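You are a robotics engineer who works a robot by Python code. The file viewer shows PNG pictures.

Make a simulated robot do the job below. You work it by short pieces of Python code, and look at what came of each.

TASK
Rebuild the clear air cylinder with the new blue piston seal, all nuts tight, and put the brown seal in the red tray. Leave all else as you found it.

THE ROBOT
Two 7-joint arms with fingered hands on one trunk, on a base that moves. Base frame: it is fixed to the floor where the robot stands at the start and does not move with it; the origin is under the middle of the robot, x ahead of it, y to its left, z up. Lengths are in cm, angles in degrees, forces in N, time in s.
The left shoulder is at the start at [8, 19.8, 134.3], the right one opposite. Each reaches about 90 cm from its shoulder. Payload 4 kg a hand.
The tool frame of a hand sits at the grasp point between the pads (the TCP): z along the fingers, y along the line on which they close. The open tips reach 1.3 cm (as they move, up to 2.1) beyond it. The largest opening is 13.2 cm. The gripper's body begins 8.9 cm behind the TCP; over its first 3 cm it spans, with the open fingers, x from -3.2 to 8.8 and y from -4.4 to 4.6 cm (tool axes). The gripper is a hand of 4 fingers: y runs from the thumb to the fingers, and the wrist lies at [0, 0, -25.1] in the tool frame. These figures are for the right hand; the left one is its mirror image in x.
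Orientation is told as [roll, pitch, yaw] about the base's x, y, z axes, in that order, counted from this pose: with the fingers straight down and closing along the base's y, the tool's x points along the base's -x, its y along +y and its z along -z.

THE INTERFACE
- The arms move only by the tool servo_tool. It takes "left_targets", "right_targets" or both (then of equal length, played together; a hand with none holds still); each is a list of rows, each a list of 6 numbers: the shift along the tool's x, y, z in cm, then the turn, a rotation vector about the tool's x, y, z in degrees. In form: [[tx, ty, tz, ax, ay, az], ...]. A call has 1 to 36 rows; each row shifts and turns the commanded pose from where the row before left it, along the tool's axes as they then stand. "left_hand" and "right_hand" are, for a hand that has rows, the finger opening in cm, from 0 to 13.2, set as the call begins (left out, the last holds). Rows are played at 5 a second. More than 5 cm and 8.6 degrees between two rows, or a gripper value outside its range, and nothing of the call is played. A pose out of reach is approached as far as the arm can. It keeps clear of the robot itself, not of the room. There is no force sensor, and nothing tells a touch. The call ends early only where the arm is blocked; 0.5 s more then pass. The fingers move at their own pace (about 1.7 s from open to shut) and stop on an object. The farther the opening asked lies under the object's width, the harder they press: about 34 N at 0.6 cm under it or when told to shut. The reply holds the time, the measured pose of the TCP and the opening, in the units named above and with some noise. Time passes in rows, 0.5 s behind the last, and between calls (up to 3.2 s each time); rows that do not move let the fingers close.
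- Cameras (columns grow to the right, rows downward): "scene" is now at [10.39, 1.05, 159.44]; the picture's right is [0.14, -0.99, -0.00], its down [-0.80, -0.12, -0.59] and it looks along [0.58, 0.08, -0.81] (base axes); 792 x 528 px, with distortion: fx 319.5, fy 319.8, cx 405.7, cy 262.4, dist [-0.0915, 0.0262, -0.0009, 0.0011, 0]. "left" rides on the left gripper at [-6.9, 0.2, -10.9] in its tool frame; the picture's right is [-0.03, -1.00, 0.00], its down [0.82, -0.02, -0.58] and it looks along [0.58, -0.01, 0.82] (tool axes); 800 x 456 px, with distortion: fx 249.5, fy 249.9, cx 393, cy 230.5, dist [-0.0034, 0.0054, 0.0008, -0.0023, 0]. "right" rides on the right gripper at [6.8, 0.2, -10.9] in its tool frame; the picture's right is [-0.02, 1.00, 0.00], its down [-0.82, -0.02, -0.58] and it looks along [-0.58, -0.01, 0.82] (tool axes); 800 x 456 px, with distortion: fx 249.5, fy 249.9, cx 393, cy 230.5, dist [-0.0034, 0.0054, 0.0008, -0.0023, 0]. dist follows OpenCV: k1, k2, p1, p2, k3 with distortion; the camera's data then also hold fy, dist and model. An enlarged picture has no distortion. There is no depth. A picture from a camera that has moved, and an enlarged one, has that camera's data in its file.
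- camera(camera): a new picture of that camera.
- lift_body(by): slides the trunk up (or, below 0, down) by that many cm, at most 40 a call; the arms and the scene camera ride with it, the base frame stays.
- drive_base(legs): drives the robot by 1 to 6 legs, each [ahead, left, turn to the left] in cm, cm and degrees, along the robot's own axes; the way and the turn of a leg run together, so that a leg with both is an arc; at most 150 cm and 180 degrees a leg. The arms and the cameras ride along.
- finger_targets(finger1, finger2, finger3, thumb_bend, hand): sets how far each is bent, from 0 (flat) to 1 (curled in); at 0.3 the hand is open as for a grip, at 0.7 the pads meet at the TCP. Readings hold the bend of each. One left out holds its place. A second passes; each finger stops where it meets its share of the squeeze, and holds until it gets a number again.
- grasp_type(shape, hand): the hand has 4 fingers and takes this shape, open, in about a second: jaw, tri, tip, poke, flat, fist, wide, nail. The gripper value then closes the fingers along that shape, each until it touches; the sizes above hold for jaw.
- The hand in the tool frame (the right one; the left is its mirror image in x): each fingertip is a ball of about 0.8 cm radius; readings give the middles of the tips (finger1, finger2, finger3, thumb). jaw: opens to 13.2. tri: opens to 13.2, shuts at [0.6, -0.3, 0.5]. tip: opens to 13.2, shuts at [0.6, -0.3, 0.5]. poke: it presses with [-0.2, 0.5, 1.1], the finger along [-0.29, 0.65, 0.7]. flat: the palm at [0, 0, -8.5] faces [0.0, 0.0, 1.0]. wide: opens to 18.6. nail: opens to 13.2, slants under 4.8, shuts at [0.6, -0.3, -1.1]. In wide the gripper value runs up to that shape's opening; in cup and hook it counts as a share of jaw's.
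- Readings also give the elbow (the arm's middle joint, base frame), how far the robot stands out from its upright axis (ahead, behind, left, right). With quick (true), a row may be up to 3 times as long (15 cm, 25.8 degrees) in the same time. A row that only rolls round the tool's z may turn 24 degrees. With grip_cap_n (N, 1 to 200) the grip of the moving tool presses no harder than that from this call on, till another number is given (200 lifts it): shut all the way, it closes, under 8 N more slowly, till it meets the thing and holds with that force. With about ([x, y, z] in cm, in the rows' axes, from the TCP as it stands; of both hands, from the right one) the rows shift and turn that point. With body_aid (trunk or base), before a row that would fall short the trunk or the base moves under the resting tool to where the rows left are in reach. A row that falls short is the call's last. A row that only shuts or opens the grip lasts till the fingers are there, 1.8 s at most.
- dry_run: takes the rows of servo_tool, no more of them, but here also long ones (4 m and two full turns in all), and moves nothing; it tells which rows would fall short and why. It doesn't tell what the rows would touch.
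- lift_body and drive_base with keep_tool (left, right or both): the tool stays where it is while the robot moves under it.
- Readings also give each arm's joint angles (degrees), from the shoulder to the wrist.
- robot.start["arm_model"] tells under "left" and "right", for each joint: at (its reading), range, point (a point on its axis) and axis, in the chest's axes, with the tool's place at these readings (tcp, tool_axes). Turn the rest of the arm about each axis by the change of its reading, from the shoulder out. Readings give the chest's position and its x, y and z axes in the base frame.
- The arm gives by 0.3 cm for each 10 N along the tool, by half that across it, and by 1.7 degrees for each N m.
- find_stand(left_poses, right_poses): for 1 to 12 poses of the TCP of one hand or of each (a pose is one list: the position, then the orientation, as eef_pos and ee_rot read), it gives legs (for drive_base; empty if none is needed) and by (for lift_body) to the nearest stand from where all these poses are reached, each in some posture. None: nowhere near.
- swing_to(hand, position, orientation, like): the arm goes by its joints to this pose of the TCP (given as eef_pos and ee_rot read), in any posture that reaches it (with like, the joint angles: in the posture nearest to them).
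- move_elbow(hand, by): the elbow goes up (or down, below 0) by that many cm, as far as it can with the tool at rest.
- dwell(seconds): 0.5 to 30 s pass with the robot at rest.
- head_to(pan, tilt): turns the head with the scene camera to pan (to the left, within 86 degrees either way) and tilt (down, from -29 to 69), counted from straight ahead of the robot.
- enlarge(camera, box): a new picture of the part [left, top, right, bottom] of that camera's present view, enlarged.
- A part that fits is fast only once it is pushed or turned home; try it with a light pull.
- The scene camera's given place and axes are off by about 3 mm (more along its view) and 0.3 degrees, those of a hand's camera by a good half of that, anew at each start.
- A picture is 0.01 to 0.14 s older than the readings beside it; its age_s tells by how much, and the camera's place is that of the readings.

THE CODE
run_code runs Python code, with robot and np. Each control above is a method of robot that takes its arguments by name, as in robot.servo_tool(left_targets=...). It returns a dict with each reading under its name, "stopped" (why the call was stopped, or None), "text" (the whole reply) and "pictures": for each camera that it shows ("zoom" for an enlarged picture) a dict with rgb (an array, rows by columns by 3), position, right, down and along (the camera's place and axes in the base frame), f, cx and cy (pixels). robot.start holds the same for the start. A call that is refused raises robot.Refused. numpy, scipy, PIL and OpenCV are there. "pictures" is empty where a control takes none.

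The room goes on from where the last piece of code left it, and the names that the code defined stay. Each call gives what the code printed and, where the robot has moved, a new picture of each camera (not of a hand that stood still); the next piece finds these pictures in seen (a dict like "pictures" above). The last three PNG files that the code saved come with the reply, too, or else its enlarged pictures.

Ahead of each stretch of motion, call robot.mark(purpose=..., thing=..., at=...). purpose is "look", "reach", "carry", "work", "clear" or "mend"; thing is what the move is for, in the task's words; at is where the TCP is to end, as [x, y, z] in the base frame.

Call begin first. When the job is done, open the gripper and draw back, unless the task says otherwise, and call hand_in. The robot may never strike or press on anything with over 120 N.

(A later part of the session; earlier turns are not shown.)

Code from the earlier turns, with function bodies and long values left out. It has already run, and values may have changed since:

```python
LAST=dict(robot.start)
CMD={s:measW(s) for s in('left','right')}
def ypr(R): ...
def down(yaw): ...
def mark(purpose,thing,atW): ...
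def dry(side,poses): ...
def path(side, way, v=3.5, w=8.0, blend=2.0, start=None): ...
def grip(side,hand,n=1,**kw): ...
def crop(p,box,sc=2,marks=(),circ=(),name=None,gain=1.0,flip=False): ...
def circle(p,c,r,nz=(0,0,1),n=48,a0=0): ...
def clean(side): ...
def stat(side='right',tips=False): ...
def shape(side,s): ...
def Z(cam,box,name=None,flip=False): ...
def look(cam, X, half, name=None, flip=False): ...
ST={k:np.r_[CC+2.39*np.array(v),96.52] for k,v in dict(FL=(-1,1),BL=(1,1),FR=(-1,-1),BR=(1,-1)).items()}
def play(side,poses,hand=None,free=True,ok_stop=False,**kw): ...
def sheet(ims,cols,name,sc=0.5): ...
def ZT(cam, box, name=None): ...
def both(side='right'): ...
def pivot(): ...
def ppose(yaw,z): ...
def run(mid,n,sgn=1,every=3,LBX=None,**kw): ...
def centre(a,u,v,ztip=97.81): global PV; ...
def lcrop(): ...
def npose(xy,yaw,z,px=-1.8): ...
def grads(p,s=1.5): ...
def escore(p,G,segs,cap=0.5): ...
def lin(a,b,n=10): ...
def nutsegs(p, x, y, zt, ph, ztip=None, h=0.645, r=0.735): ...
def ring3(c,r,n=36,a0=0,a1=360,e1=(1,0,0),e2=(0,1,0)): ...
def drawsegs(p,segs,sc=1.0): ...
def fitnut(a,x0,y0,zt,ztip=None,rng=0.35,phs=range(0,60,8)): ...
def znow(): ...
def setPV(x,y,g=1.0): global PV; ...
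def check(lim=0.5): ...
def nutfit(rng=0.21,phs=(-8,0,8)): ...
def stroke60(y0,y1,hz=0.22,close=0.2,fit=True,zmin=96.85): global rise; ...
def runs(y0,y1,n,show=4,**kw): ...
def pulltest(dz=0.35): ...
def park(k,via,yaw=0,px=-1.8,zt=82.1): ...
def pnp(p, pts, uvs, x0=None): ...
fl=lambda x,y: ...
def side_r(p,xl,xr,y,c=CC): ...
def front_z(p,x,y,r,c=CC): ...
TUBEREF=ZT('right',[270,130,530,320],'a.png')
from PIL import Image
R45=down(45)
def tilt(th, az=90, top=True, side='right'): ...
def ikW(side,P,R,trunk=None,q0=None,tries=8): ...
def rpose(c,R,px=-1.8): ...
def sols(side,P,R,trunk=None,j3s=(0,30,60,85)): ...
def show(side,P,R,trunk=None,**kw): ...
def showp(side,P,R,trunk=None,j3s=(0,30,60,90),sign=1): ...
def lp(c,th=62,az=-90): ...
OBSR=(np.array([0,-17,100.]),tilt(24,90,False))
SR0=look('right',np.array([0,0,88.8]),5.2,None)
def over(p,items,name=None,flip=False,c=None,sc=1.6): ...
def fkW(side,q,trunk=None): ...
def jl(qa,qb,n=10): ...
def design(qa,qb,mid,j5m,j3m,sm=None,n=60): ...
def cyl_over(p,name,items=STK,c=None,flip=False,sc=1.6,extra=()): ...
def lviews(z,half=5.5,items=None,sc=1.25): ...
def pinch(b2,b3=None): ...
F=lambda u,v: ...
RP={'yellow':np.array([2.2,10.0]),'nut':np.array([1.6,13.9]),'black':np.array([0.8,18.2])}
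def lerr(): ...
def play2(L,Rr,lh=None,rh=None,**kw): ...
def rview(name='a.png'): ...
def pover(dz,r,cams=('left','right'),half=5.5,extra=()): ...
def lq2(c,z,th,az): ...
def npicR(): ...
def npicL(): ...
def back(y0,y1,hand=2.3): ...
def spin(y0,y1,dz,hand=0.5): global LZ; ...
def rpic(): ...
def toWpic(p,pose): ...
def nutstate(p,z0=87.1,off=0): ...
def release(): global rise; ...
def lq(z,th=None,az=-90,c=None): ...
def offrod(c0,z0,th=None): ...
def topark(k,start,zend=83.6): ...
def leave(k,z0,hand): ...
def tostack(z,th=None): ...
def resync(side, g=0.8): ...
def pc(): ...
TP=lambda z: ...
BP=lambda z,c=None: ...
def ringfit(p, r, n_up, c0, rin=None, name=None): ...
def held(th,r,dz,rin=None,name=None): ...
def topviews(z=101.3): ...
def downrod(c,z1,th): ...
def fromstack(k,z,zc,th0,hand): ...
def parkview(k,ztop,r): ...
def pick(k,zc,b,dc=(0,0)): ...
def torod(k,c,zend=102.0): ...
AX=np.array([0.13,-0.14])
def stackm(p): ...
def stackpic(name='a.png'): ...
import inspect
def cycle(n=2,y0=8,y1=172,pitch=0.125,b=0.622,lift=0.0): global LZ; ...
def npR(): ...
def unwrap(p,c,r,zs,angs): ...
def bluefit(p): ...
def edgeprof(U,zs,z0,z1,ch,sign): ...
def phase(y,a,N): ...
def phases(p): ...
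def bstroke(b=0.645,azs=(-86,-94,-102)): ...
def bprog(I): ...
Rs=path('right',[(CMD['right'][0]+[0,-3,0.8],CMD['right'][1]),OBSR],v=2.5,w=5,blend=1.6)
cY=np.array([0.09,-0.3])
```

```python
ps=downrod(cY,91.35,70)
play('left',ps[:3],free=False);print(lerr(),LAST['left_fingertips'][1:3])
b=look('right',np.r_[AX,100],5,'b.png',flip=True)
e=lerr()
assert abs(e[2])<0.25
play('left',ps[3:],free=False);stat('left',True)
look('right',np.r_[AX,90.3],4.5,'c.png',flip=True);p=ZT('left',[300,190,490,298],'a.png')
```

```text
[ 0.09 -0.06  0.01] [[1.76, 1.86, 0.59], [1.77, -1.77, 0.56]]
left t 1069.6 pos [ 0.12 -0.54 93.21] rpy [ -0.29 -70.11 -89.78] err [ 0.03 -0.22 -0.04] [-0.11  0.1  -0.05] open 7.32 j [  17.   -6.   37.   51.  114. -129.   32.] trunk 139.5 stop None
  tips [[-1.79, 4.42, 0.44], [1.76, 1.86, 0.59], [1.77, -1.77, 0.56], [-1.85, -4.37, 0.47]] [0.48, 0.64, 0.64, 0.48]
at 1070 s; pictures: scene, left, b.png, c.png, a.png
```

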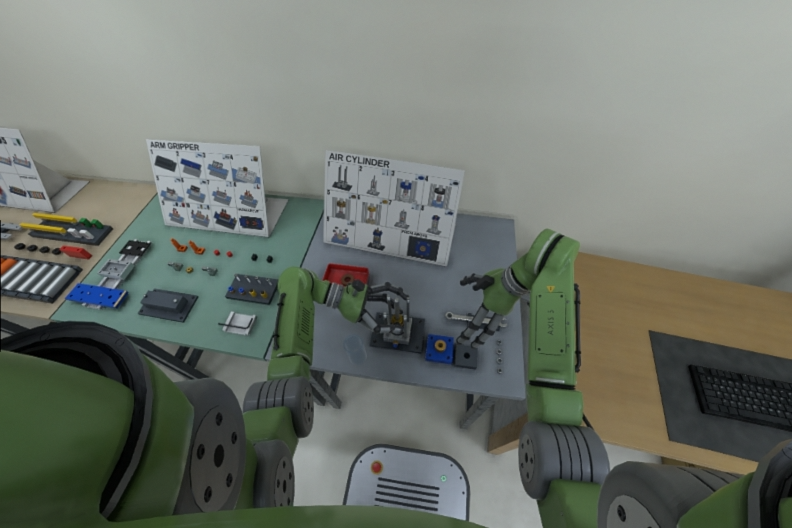

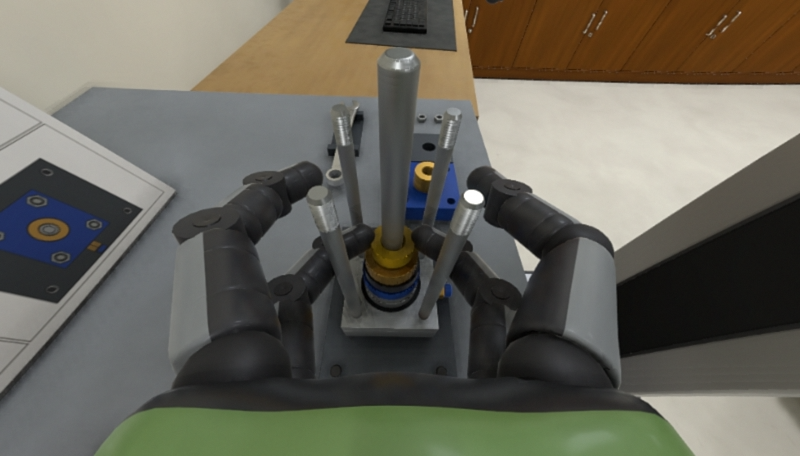

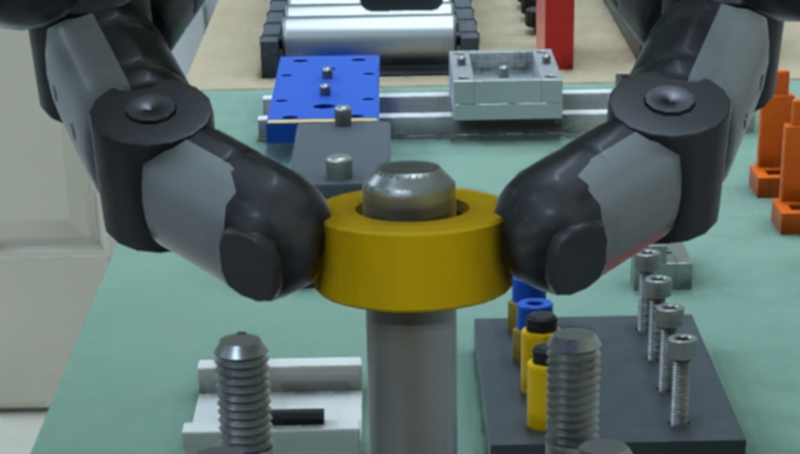

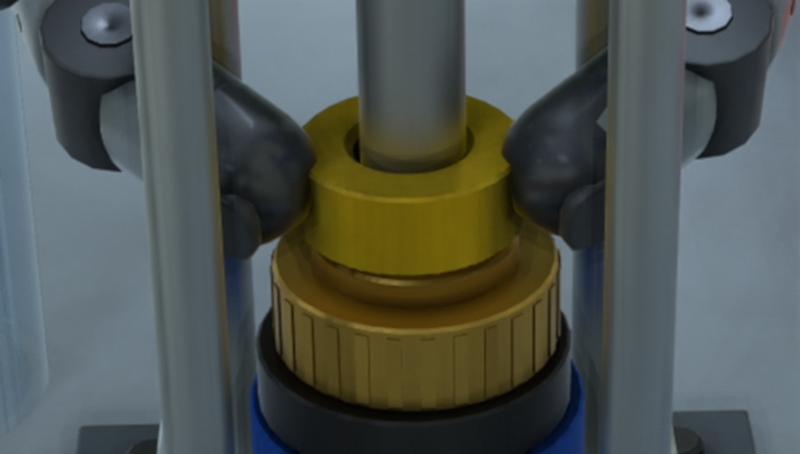

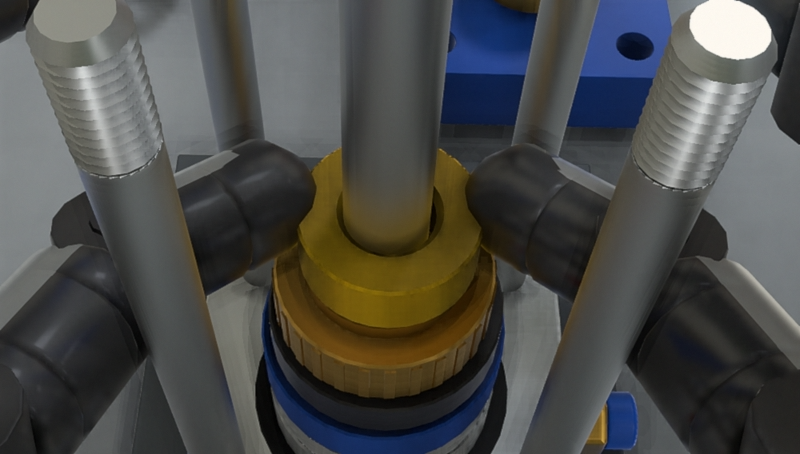

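```python
for n in ['LB','OBS','OBSL','TUBEG','TUBESET','TUBEPARK','CAPG','CAPPARK','PARK','PZ','ST','RING','RB','TILT','WC']:
    v=globals().get(n);print(n,v if not isinstance(v,tuple) or len(v)!=2 or np.shape(v[1])!=(3,3) else (v[0],ypr(v[1])))
```

```text
LB [401, 215, 437, 236]
OBS {'FL': [('A', 290, 259), ('Cc', 310, 211), ('I', 783, 354), ('Z0', 272, 120), ('r3a', 307, 328)], 'BL': [('A', 503, 265), ('Cc', 336, 90), ('Z0', 350, 48), ('r3a', 274, 197)], 'FR': [('A', 297, 308), ('Cc', 452, 230), ('Z0', 369, 183), ('r3a', 535, 308)], 'BR': [('A', 482, 312), ('Cc', 471, 106), ('Z0', 447, 107), ('r3a', 536, 170)], 'rod': [('A', 391, 404), ('Cc', 390, 116), ('Z0', 360, 62), ('r3a', 436, 407)], 'capFL': [('A', 247, 190), ('Cc', 281, 252), ('I', 797, 297), ('Z0', 238, 147)], 'capBL': [('A', 553, 196), ('Cc', 314, 82)], 'capFLb': [('A', 250, 105), ('Cc', 281, 275), ('I', 738, 260)], 'bush': [('A', 393, 304), ('Cc', 392, 155)], 'baseFL': [('B', 270, 136), ('Cc', 297, 374), ('I', 540, 139), ('Z0', 249, 304)], 'plateFR': [('B', 240, 259), ('Cc', 559, 482), ('I', 246, 80), ('Z0', 412, 491)], 'plateBR': [('B', 542, 266), ('Cc', 587, 247), ('I', 203, 294), ('Z0', 550, 340), ('ZR', 377, 271)], 'boltFR': [('B', 270, 245), ('Cc', 532, 447), ('I', 274, 111), ('Z0', 406, 456), ('ZR', 542, 153), ('s2', 30, 313)], 'boltFL': [('I', 569, 103), ('Cc', 237, 405)], 'boltBR': [('I', 234, 275), ('Cc', 555, 268), ('Z0', 513, 340), ('ZR', 414, 268), ('s2', 52, 144)], 'seal': [('G', 378, 124), ('Z0', 536, 194), ('ZR', 377, 381)], 'ring': [('G', 446, 221), ('F', 181, 223), ('D', 646, 216), ('Z0', 680, 200), ('ZR', 239, 390), ('r2a', 394, 348)], 'tipfar': [('F', 672, 266), ('D', 104, 243), ('G', 339, 397), ('r2b', 321, 81)], 'tipnear': [('F', 684, 306), ('D', 87, 205), ('G', 302, 399), ('r2b', 416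, 47)], 'throat': [('F', 625, 287), ('D', 151, 214)], 'w13': [('F', 548, 279), ('D', 236, 212), ('G', 337, 361), ('r2b', 398, 353)], 'hole': [('H', 370, 283), ('E', 415, 138), ('s2', 357, 371), ('r2c', 674, 299)], 'blkBR': [('H', 456, 215), ('E', 338, 215), ('s2', 429, 314), ('r2c', 642, 157), ('r3b', 311, 359)], 'blkFR': [('H', 452, 378), ('E', 331, 56), ('s2', 426, 448)], 'blkFL': [('H', 281, 352), ('E', 502, 53), ('s2', 280, 430), ('r2c', 697, 415)], 'blkFRb': [('H', 444, 395), ('E', 334, 42), ('s2', 419, 464)], 'blkBL': [('s2', 292, 295), ('r2c', 476, 420), ('E', 493, 212)], 'crBL': [('s2', 365, 88), ('r2c', 90, 304), ('E', 414, 427), ('r3b', 306, 122)], 'crFL': [('s2', 362, 170), ('r2c', 254, 301), ('E', 413, 348), ('r3b', 274, 223)], 'crFL2': [('s2', 385, 172), ('r2c', 270, 256), ('E', 389, 349), ('r3b', 302, 219)]}
OBSL None
TUBEG (array([ 0.16, -0.13, 94.1 ]), array([-0.04, -0.07, 93.99]))
TUBESET (array([-8.15,  9.57, 90.37]), array([-8.  ,  9.5 , 90.35]))
TUBEPARK [-8.   9.5]
CAPG (array([ 0.14, -0.14, 96.19]), array([ 0.04, -0.05, -0.03]))
CAPPARK (array([ -3.5, -11.9,  84. ]), array([[-0., -1.,  0.],
       [-1.,  0.,  0.],
       [ 0.,  0., -1.]]), array([ -3.61, -11.91,  83.99]))
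PARK {'FR': array([  1., -28.]), 'BR': array([ -1.6, -28. ]), 'FL': array([ -4.2, -28. ]), 'BL': array([ -6.8, -28. ])}
PZ {'BR': (array([ -3.47, -27.98,  82.08]), array([ -3.4, -28. ,  82.1])), 'FL': (array([ -6.01, -27.96,  82.05]), array([ -6. , -28. ,  82.1])), 'BL': (array([ -8.65, -28.08,  82.03]), array([ -8.6, -28. ,  82.1]))}
ST {'FL': array([-2.35,  2.13, 96.52]), 'BL': array([ 2.43,  2.13, 96.52]), 'FR': array([-2.35, -2.65, 96.52]), 'BR': array([ 2.43, -2.65, 96.52])}
RING [-9.92 -0.16 -0.13]
RB [-9.92 -0.16  0.77]
TILT 0.3
WC [  6.47 -23.75  83.68]
at 1070 s; pictures: none, as the robot has not moved
```

```python
def desc(v,d=0):
    if isinstance(v,dict) and 'rgb' in v: return 'pic@'+str(np.round(v['position'],1))+' al'+str(np.round(v['along'],2))+' f%d'%v['f']
    if d<2 and isinstance(v,dict):
        s={k:desc(x,d+1) for k,x in list(v.items())[:6]};s={k:x for k,x in s.items() if x}
        return str(s) if s else None
    if d<2 and isinstance(v,(list,tuple)):
        s=[desc(x,d+1) for x in v[:2]];s=[x for x in s if x]
        return str(s)+'n=%d'%len(v) if s else None
for n,v in list(globals().items()):
    if n.startswith('_') or n in('robot','seen','NOW'): continue
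    try: s=desc(v)
    except Exception: s=None
    if s: print(n,s[:330])
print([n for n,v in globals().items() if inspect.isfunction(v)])
```

```text
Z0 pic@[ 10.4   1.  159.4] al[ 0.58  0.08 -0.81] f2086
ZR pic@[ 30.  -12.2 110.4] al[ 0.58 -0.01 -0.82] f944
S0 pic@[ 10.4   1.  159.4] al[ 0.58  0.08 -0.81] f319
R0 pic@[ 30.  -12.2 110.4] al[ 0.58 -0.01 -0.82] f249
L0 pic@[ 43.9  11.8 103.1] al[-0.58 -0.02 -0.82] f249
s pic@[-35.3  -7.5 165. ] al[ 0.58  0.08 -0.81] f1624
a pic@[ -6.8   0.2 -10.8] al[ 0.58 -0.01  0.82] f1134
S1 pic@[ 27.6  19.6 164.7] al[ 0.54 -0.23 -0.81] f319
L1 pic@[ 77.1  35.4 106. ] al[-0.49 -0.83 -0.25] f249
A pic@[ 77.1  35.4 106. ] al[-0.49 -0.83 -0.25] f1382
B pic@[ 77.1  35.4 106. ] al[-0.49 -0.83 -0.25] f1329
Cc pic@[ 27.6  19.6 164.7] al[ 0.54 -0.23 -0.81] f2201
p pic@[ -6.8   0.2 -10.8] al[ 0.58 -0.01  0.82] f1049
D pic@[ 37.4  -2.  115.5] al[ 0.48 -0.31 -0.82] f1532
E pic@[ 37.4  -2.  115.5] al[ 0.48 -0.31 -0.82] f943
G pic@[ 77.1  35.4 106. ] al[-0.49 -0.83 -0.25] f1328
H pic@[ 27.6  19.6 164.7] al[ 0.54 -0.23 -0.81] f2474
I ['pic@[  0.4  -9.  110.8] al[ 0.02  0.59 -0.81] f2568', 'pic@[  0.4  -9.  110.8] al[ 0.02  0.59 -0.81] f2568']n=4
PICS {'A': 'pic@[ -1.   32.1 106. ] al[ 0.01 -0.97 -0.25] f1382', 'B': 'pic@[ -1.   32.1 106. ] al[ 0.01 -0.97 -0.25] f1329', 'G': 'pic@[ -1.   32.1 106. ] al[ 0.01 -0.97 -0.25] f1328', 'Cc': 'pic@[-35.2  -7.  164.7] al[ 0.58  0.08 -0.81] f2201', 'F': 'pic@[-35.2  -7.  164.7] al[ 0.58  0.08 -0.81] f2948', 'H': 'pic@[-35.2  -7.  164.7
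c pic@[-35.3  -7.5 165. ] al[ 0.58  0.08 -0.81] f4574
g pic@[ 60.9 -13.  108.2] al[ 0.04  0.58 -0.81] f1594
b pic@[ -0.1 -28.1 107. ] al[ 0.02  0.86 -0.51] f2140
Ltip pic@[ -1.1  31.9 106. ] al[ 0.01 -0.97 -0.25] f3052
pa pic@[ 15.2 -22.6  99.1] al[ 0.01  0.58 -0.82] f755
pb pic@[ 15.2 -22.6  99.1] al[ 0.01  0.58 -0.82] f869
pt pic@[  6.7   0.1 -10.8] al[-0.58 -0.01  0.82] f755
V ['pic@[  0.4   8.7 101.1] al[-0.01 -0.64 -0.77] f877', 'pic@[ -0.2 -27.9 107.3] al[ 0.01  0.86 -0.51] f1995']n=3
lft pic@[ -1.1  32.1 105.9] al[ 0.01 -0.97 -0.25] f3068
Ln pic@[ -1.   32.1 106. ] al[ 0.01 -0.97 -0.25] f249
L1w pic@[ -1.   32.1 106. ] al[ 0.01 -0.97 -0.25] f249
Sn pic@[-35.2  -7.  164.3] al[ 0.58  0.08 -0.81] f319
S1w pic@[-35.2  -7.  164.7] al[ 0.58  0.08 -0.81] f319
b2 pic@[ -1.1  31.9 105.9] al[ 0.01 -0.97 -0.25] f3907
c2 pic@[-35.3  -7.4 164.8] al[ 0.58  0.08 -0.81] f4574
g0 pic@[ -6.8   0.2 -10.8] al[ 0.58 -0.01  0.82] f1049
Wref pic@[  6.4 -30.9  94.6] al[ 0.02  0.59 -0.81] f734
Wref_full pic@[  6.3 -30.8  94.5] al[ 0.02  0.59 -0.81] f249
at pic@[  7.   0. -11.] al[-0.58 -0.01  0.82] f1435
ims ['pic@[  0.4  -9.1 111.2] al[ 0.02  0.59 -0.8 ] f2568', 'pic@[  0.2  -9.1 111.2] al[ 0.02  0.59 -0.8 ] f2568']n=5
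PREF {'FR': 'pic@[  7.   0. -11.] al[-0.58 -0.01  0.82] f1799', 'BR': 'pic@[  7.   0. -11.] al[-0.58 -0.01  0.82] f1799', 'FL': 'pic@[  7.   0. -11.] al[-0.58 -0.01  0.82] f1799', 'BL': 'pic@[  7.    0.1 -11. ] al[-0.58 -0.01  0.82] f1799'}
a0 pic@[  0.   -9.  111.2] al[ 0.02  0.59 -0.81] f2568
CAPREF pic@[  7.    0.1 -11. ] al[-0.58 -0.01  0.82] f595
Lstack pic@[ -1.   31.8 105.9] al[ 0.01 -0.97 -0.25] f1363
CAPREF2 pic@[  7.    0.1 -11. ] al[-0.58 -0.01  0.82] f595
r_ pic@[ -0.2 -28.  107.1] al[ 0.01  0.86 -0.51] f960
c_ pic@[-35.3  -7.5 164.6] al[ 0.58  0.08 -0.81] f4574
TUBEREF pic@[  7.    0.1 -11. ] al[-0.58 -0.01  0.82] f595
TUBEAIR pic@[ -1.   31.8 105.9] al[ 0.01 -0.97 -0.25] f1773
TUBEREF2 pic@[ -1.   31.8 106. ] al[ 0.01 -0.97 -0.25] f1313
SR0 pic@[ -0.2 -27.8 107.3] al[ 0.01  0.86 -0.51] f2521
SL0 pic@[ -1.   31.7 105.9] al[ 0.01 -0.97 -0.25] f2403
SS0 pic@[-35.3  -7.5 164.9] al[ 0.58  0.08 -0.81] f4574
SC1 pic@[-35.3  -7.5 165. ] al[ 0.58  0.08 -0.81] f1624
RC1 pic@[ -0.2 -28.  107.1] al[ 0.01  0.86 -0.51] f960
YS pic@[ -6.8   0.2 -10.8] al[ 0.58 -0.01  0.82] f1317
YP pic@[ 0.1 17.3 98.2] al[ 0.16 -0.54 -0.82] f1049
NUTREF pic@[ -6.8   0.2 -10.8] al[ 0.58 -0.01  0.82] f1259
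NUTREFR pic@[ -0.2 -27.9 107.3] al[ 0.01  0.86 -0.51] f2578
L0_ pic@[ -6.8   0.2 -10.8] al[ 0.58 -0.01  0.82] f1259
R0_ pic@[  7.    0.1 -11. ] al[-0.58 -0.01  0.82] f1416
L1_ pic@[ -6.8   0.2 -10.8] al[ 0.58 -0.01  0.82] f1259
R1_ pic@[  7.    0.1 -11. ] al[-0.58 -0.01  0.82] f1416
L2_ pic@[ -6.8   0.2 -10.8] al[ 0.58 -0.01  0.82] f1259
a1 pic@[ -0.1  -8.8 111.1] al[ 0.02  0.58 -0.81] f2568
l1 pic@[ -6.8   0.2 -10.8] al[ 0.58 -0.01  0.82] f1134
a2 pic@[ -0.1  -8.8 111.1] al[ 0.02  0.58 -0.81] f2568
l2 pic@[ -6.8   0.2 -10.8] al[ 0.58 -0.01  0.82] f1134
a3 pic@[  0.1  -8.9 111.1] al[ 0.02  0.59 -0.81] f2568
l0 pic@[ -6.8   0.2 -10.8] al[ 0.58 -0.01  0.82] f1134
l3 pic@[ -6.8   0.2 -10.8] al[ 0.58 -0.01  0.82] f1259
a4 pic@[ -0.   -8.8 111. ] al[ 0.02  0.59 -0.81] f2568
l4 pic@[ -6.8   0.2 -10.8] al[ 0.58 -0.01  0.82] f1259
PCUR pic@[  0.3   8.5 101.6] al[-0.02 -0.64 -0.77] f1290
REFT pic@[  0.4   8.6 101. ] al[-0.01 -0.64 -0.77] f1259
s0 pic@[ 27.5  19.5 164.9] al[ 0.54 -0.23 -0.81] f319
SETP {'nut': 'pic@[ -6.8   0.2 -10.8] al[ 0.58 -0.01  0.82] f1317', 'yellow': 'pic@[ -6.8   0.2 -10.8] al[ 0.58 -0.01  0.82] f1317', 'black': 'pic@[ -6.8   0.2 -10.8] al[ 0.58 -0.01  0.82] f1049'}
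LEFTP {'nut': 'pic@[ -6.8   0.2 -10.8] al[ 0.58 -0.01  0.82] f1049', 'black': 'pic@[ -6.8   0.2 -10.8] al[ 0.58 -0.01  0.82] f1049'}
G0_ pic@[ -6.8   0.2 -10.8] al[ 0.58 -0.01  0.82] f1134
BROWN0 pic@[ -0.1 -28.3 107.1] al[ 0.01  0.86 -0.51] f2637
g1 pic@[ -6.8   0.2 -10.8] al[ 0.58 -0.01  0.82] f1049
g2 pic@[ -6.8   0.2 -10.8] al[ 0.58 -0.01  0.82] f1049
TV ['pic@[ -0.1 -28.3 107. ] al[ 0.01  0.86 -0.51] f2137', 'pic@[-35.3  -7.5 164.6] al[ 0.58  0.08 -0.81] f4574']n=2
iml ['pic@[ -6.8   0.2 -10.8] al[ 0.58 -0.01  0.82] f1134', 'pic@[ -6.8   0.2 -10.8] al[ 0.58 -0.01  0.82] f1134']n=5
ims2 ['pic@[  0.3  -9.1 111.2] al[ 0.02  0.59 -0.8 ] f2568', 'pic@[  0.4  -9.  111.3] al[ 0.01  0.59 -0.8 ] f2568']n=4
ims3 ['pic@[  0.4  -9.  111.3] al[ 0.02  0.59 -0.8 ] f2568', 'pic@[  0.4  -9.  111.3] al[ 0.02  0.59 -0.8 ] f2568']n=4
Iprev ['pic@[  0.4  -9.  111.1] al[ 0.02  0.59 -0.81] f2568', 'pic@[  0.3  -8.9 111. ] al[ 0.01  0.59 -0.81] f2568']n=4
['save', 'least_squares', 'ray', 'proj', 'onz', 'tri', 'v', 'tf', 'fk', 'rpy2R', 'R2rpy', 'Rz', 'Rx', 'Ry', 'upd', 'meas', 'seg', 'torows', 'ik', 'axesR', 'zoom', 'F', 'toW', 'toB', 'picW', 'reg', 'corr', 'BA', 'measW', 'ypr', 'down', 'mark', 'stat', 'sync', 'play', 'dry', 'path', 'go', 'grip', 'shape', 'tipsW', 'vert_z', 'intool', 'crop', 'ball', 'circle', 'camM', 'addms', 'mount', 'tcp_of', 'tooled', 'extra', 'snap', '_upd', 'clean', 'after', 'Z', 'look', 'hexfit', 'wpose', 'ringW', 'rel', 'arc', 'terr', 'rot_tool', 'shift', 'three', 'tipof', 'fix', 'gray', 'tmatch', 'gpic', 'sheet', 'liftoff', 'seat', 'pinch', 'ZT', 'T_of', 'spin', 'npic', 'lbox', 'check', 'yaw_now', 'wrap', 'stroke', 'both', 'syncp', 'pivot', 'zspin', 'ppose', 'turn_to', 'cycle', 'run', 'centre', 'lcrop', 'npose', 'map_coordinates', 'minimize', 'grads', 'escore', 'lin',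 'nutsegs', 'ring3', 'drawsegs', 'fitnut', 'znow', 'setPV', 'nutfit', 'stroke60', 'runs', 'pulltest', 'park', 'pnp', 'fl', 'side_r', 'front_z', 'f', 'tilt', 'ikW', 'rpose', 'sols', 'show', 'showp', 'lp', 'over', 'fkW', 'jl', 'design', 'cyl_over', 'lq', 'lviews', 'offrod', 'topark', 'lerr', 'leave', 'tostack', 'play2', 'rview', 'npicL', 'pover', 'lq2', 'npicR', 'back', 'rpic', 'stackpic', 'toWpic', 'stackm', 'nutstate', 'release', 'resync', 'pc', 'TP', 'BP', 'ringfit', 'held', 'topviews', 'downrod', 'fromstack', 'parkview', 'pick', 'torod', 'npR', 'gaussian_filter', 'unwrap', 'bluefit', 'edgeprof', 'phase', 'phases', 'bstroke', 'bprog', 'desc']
at 1070 s; pictures: none, as the robot has not moved
```

```python
play('left',[lq2(cY+[0,0.08],91.25,70,-90)],free=False)
mark('clear','yellow bumper',lq2((0.1,16.6),98.4,85,-90)[0])
grip('left',7.2,1);stat('left',True)
OBSL=lq2((0.1,16.6),98.4,85,-90)
ps=path('left',[lq2((0.1,1.5),92.0,70,-90),lq2((0.1,8),95,76,-90),OBSL],v=2.6,w=5,blend=1.6)
dry('left',ps);print(LAST['left_fingertips'])
```

```text
left t 1072.2 pos [ 0.1  -0.15 93.12] rpy [ -0.51 -70.12 -89.66] err [ 0.01  0.1  -0.03] [-0.12  0.17 -0.14] open 7.5 j [  18.   -6.   37.   50.  114. -130.   32.] trunk 139.5 stop None
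  tips [[-1.79, 4.63, 0.46], [1.77, 4.33, 0.55], [1.84, -4.34, 0.49], [-1.75, -4.67, 0.48]] [0.47, 0.49, 0.48, 0.47]
left hand would fall short: row 8, 9 (row 8: joint 4, 6 at its end (1 is at the shoulder); short by 2.2 cm and 2.0 degrees; the last pose is in reach with the trunk moved by -40.0 cm; with body_aid the robot looks for a place from which the rows are in reach)
[[-1.79, 4.63, 0.46], [1.77, 4.33, 0.55], [1.84, -4.34, 0.49], [-1.75, -4.67, 0.48]]
at 1072 s; pictures: scene
```

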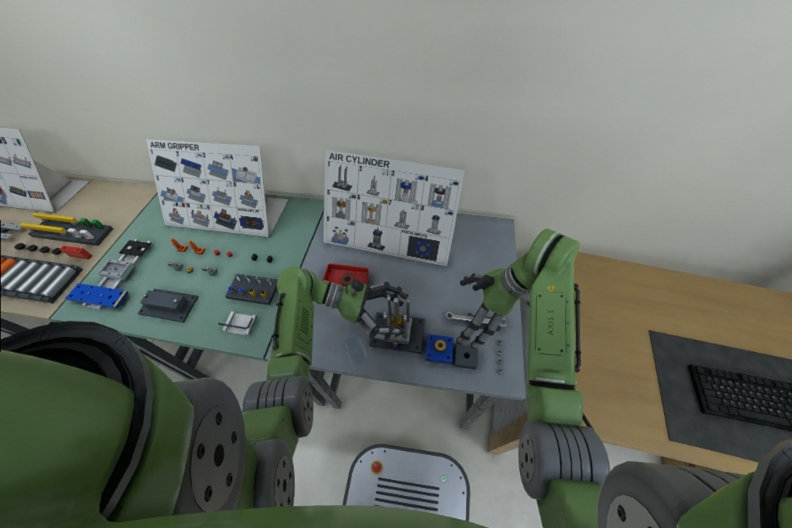

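```python
for c_,z_,th_,az_ in[((0.1,16.6),98.4,75,-90),((0.1,16.6),98.4,70,-90),((0.1,16.6),96,75,-90),((0.1,16.6),98.4,80,-80),((0.1,16.6),98.4,75,-80),((0.1,16.6),97,75,-75),((0.1,16.6),97,85,-72)]:
    o=lq2(c_,z_,th_,az_);ps=path('left',[lq2((0.1,1.5),92.0,70,-90),lq2((0.1,8),94.5,70,-90),o],v=2.6,w=5,blend=1.6)
    print(c_,z_,th_,az_,'cam',o[0]+o[1]@np.array([-6.9,0.2,-10.9]),end=' ');dry('left',ps)
```

```text
(0.1, 16.6) 98.4 75 -90 cam [  0.3   25.49 109.79] every row is in reach
(0.1, 16.6) 98.4 70 -90 cam [  0.3   24.46 110.52] every row is in reach
(0.1, 16.6) 96 75 -90 cam [  0.3   25.49 107.39] every row is in reach
(0.1, 16.6) 98.4 80 -80 cam [ -1.41  26.33 108.97] every row is in reach
(0.1, 16.6) 98.4 75 -80 cam [ -1.25  25.39 109.79] every row is in reach
(0.1, 16.6) 97 75 -75 cam [ -2.01  25.23 108.39] every row is in reach
(0.1, 16.6) 97 85 -72 cam [ -3.02  26.86 106.67] every row is in reach
at 1072 s; pictures: scene
```

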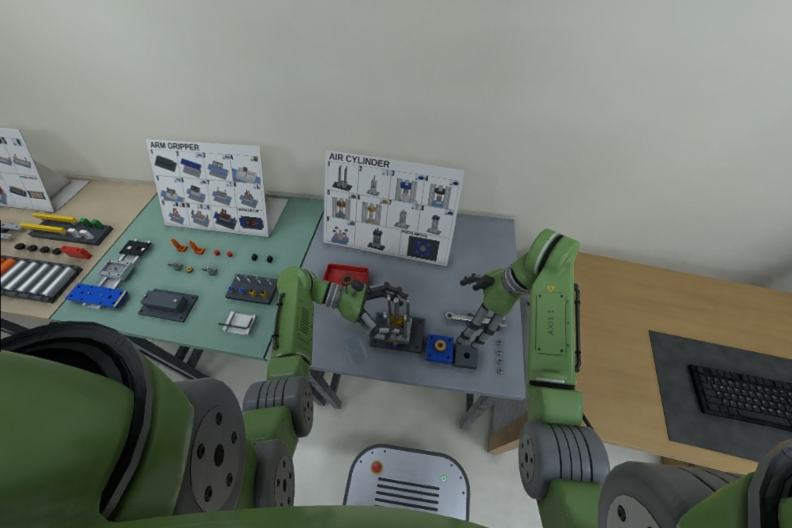

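```python
OBSL=lq2((0.3,17.3),96,75,-90)
ps=path('left',[lq2((0.1,1.5),92.0,70,-90),lq2((0.1,8),94.2,70,-90),OBSL],v=2.6,w=5,blend=1.6)
dry('left',ps);play('left',ps);stat('left')
SL1=look('left',np.r_[AX,89],7,'a.png');SR1=look('right',np.r_[AX,88.5],5.5,'b.png',flip=True)
print(ypr(R45))
TP_=np.array([-8.12,9.56])
ps=path('right',[(np.array([-4,-9,103.5]),down(72)),(np.array([-7.5,3,104]),down(50)),(np.r_[TP_,100],R45),(np.r_[TP_,90.35],R45)],v=3.2,w=6,blend=2)
dry('right',ps);print(len(ps));print([tuple(np.round(p[0],1)) for p in ps])
look('scene',np.r_[TP_,87],9,'c.png')
```

```text
every row is in reach
left t 1074.7 pos [ 0.31 17.56 97.92] rpy [ -0.08 -75.2  -89.94] err [0.01 0.09 0.01] [-0.15  0.02 -0.01] open 7.2 j [  39.   17.   43.    9.  134. -165.   41.] trunk 139.94 stop None
[ 0.  0. 45.]
every row is in reach
17
[(np.float64(-0.2), np.float64(-16.6), np.float64(100.2)), (np.float64(-0.7), np.float64(-15.5), np.float64(100.6)), (np.float64(-1.5), np.float64(-14.0), np.float64(101.3)), (np.float64(-2.3), np.float64(-12.4), np.float64(102.0)), (np.float64(-3.0), np.float64(-10.9), np.float64(102.7)), (np.float64(-3.8), np.float64(-9.1), np.float64(103.3)), (np.float64(-4.7), np.float64(-6.7), np.float64(103.6)), (np.float64(-5.5), np.float64(-3.8), np.float64(103.7)), (np.float64(-6.4), np.float64(-0.9), np.float64(103.8)), (np.float64(-7.2), np.float64(2.0), np.float64(103.7)), (np.float64(-7.7), np.float64(4.8), np.float64(102.8)), (np.float64(-7.9), np.float64(7.4), np.float64(101.3)), (np.float64(-8.1), np.float64(9.1), np.float64(99.2)), (np.float64(-8.1), np.float64(9.6), np.float64(96.4)), (np.float64(-8.1), np.float64(9.6), np.float64(93.3)), (np.float64(-8.1), np.float64(9.6), np.float64(91.1)), (np.float64(-8.1), np.float64(9.6), np.float64(90.4))]
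at 1075 s; pictures: scene, left, a.png, b.png, c.png
```

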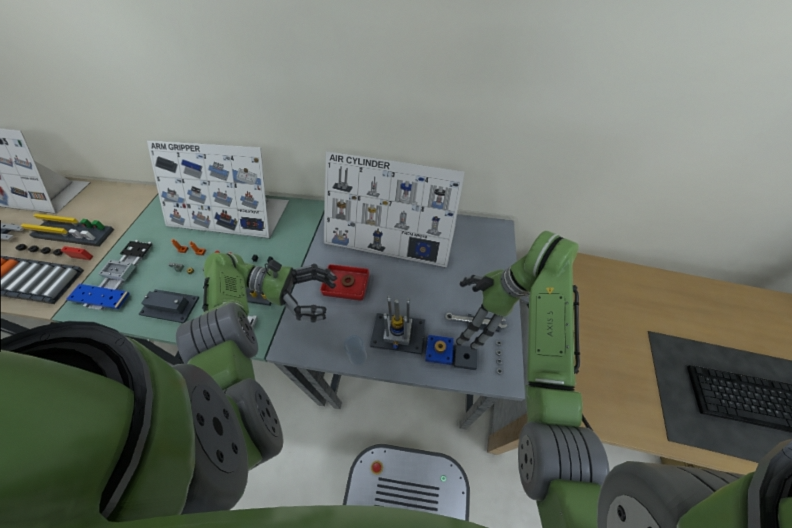

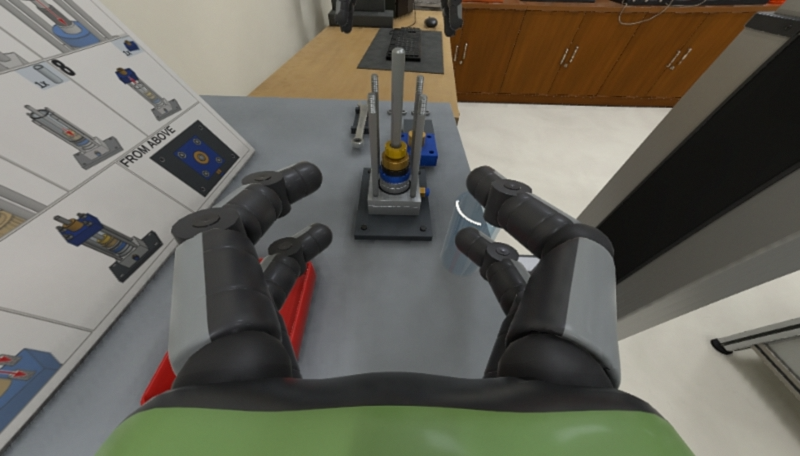

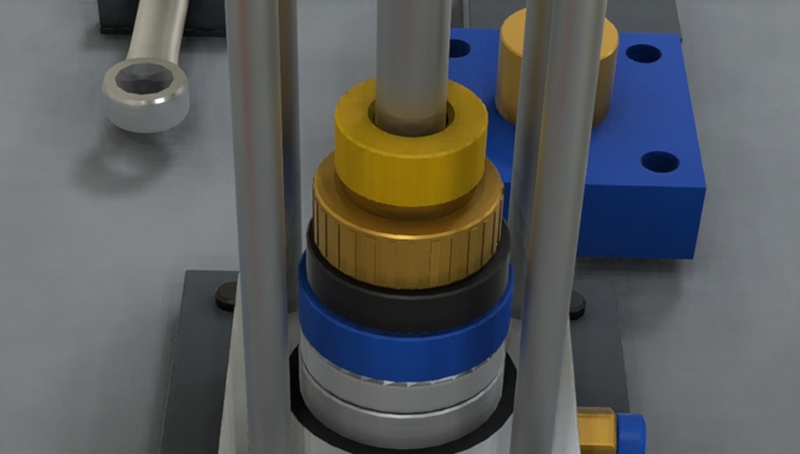

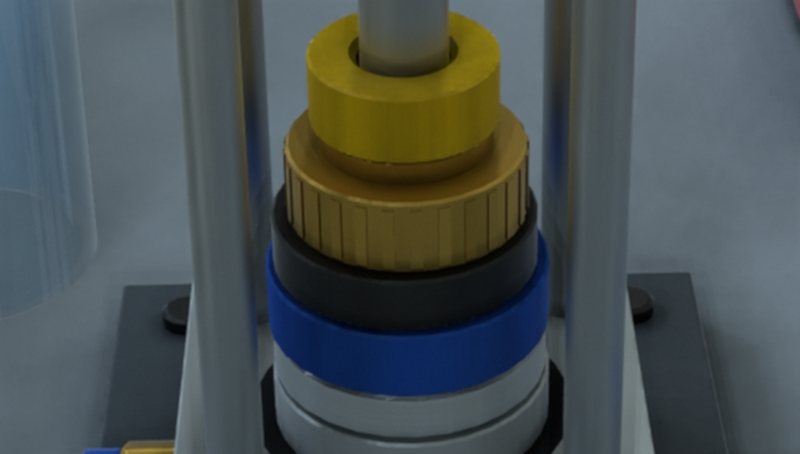

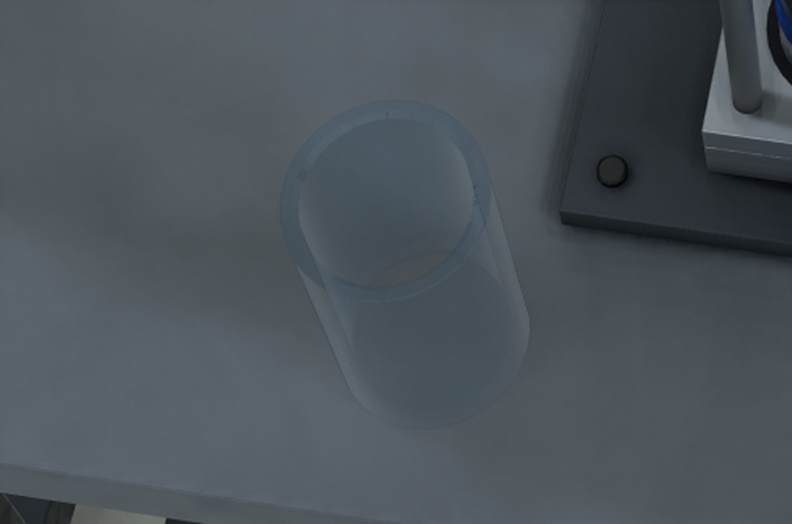

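```python
angs=np.arange(-150,-30,0.25);zs=np.arange(92.5,84.5,-0.0125)
now=look('right',np.r_[AX,88.5],5.0)
U0=unwrap(SR0,(0.08,-0.2),1.7,zs,angs);U1=unwrap(now,(0.08,-0.26),1.7,zs,angs)
Image.fromarray(np.clip(np.hstack([U0,U1])*1.5,0,255).astype(np.uint8)).save('a.png')
sheet([SR0['rgb'][::-1,::-1],now['rgb'][::-1,::-1]],2,'b.png',0.9)
```

```text
at 1075 s; pictures: a.png, b.png
```

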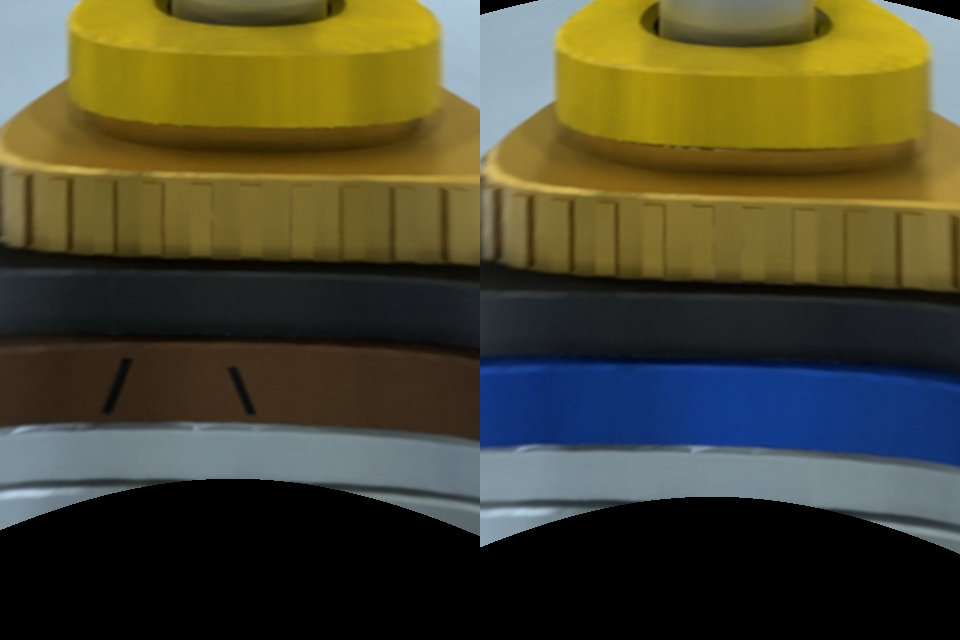

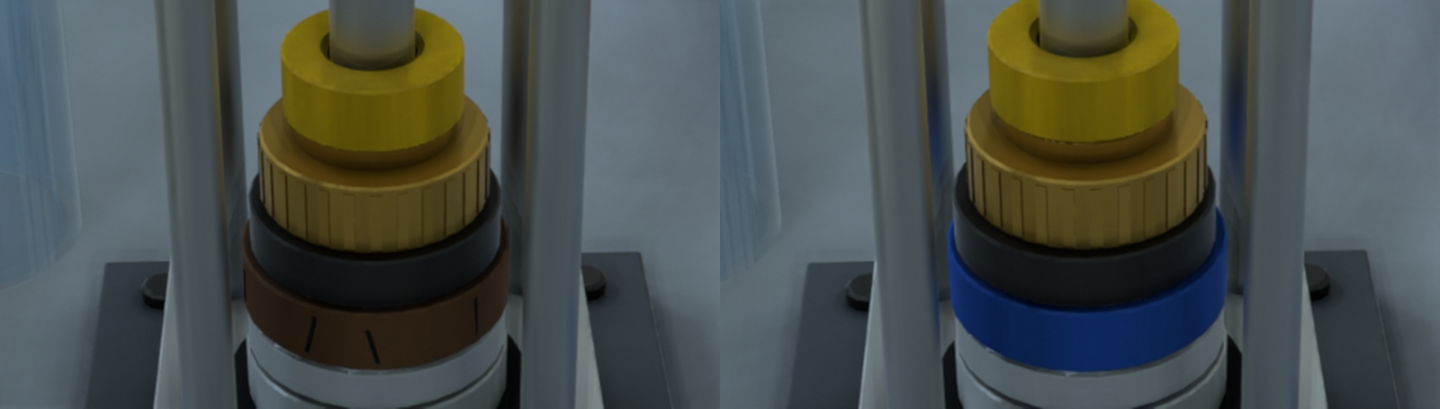

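```python
mark('reach','clear tube',np.r_[TP_,90.35])
play('right',ps[:14],hand=6.5,grip_cap_n=25)
stat('right');p=ZT('right',[250,130,540,300]);
p=Z('right',[280,110,500,260]);crop(p,(0,0,800,p['rgb'].shape[0]),1.3,circ=[circle(p,np.r_[clean('right')[0][:2],90.8],2.3)],name='a.png',gain=1.3)
p=look('scene',np.r_[TP_,92],10);crop(p,(0,0,792,p['rgb'].shape[0]),1.3,circ=[circle(p,np.r_[clean('right')[0][:2],90.8],2.3)],name='c.png',gain=1.5)
```

```text
right t 1078.2 pos [-8.33  9.46 96.35] rpy [-0.01  0.22 45.01] err [-0.16 -0.08 -0.01] [-0.12  0.11  0.01] open 6.54 j [-52.   8.  41.  60. 126. 140.  43.] trunk 139.94 stop None
at 1078 s; pictures: scene, right, a.png, c.png
```

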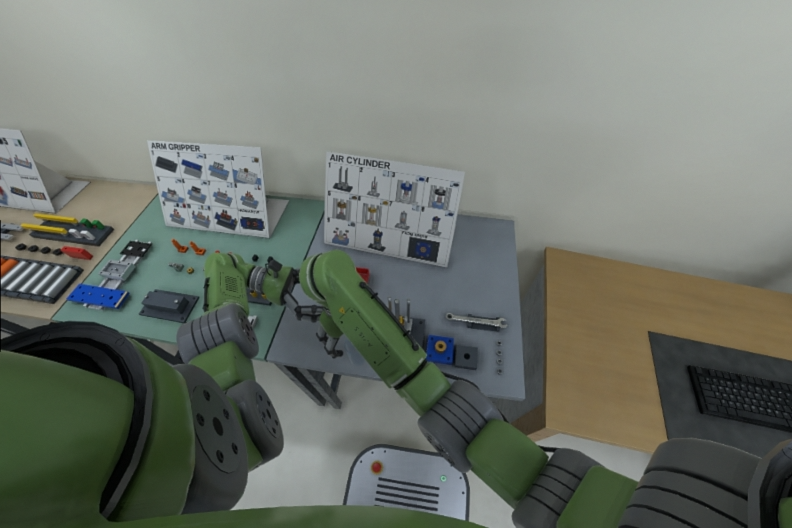

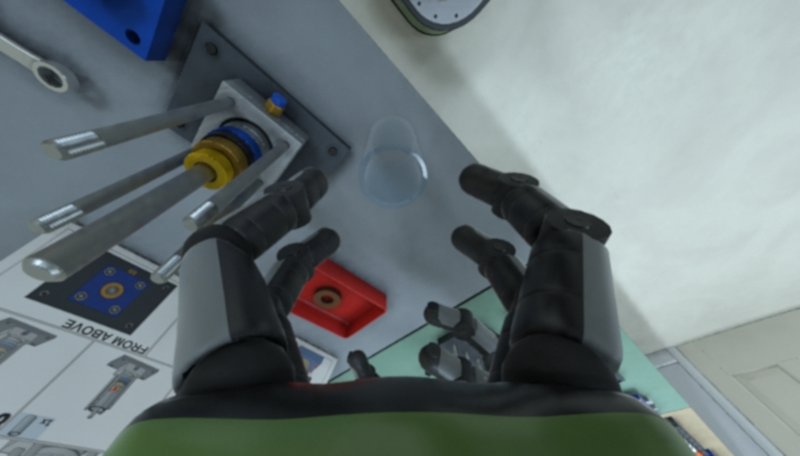

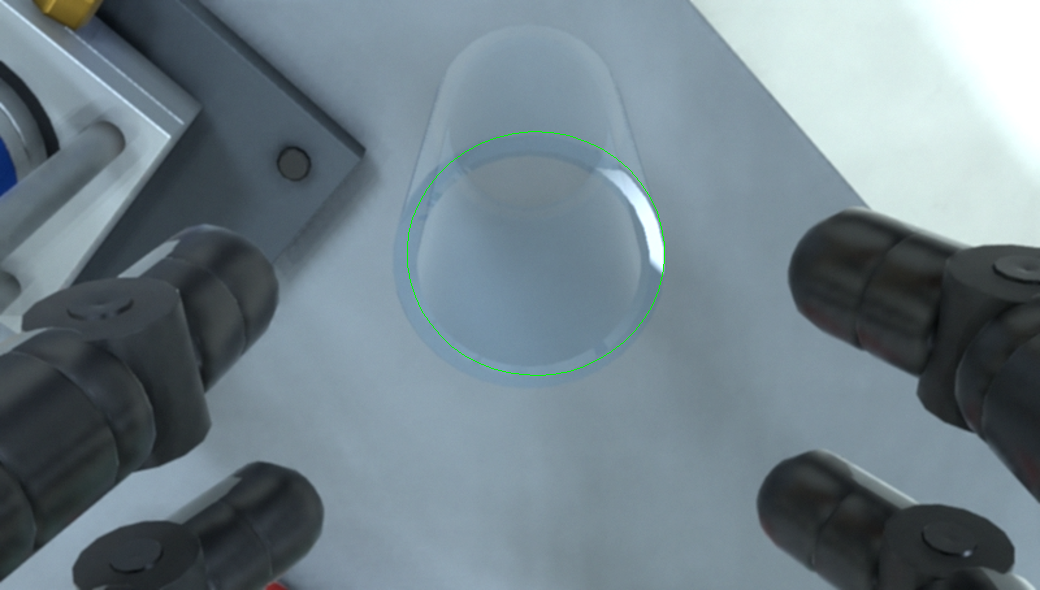

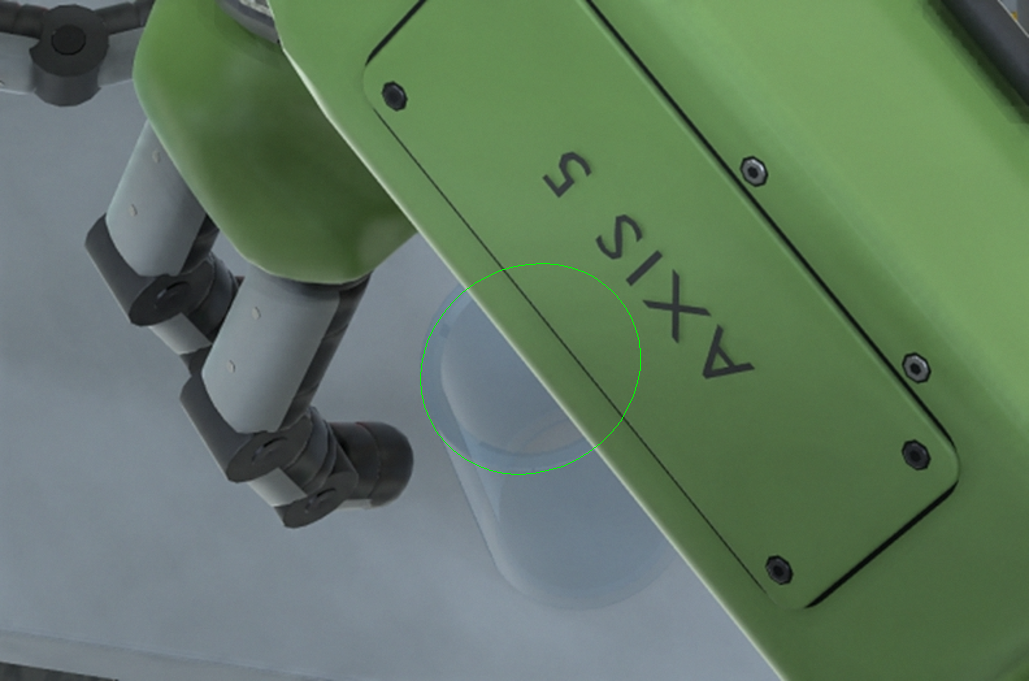

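```python
resync('right',0.7);TP_=np.array([-8.14,9.48])
play('right',[(np.r_[TP_,z],R45) for z in(93.6,91.3,90.35)],free=False)
grip('right',2.4,1,grip_cap_n=25);stat('right',True)
p=ZT('right',[230,110,565,300]);sheet([TUBEREF['rgb'],p['rgb']],1,'a.png',1.0);print(TUBEREF['f'],TUBEREF['cx'],TUBEREF['cy'],p['f'],p['cx'],p['cy'])
```

```text
right t 1080.2 pos [-8.09  9.46 90.3 ] rpy [ 0.05 -0.19 45.16] err [ 0.05 -0.02 -0.05] [ 0.17 -0.1   0.16] open 3.19 j [-52.  11.  30.  62. 134. 128.  51.] trunk 139.37 stop None
  tips [[1.86, 2.23, 0.45], [-1.85, 2.21, 0.43], [-1.83, -2.32, 0.39], [1.91, -2.23, 0.42]] [0.62, 0.62, 0.61, 0.6]
595.8 381.8 240.5 595.0 387.3 288.4
at 1080 s; pictures: scene, right, a.png
```

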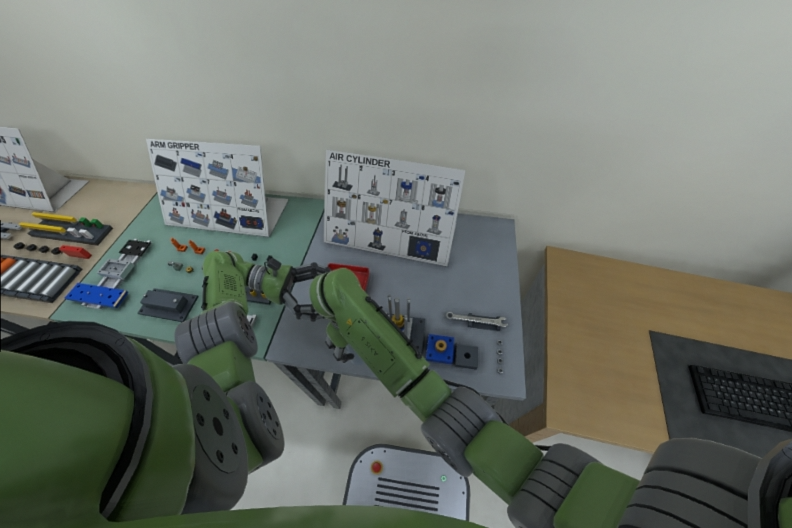

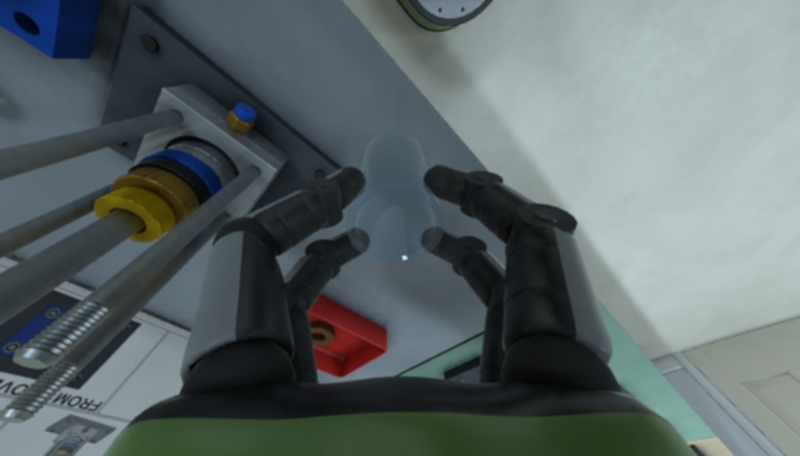

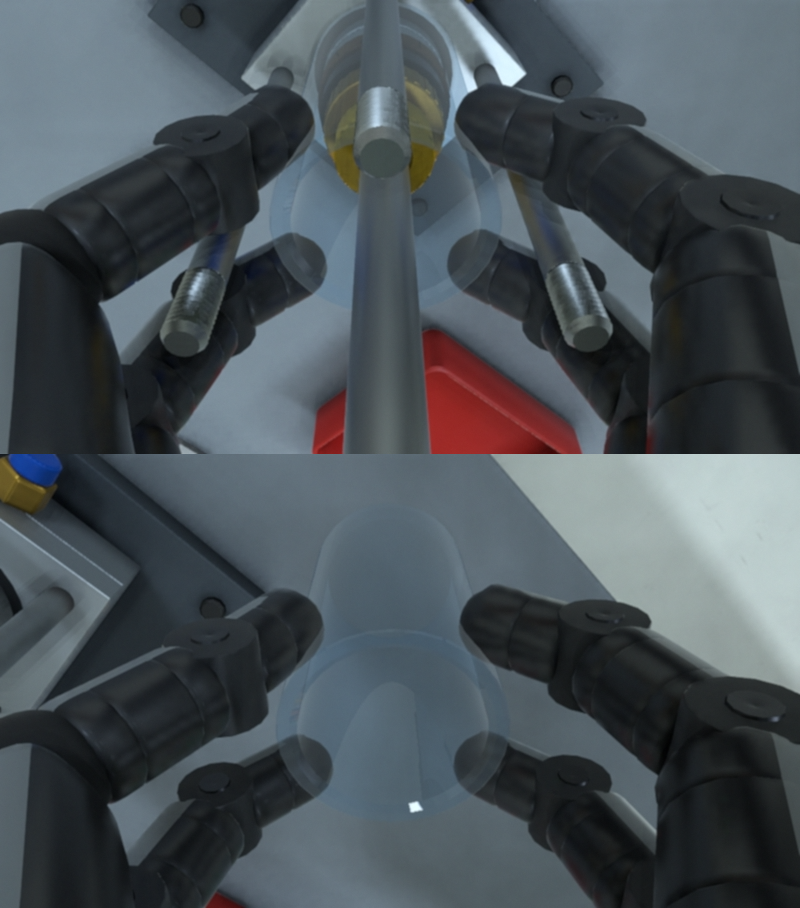

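```python
TC=np.array([0.15,-0.17])
ps=path('right',[(np.r_[TP_,102],R45),(np.array([-5.8,6.8,110.6]),R45),(np.r_[TC+[-0.3,0.3],111.4],R45),(np.r_[TC,109.5],R45),(np.r_[TC,107.2],R45)],v=2.8,w=6,blend=1.4)
for P,R in ps: print(np.round(P,1),'bottom',round(P[2]-8.6,1),'d rod',round(np.linalg.norm(P[:2]-TC),1),'d stud',round(np.linalg.norm(P[:2]-ST['FL'][:2]),1))
dry('right',ps)
```

```text
[-8.1  9.5 91.3] bottom 82.7 d rod 12.7 d stud 9.4
[-8.1  9.5 93.8] bottom 85.2 d rod 12.7 d stud 9.4
[-8.1  9.5 96.5] bottom 87.9 d rod 12.7 d stud 9.4
[-8.1  9.5 99.2] bottom 90.6 d rod 12.7 d stud 9.4
[ -8.    9.3 101.9] bottom 93.3 d rod 12.5 d stud 9.2
[ -7.5   8.7 104.4] bottom 95.8 d rod 11.7 d stud 8.4
[ -6.8   7.9 106.9] bottom 98.3 d rod 10.7 d stud 7.3
[ -6.1   7.1 109.4] bottom 100.8 d rod 9.6 d stud 6.3
[ -4.9   5.7 110.7] bottom 102.1 d rod 7.7 d stud 4.3
[ -3.1   3.6 111. ] bottom 102.4 d rod 5.0 d stud 1.7
[ -1.4   1.6 111.2] bottom 102.6 d rod 2.3 d stud 1.1
[ -0.1   0.1 110.4] bottom 101.8 d rod 0.4 d stud 3.0
[  0.1  -0.2 108.1] bottom 99.5 d rod 0.0 d stud 3.4
[  0.2  -0.2 107.2] bottom 98.6 d rod 0.0 d stud 3.4
every row is in reach
at 1080 s; pictures: scene
```

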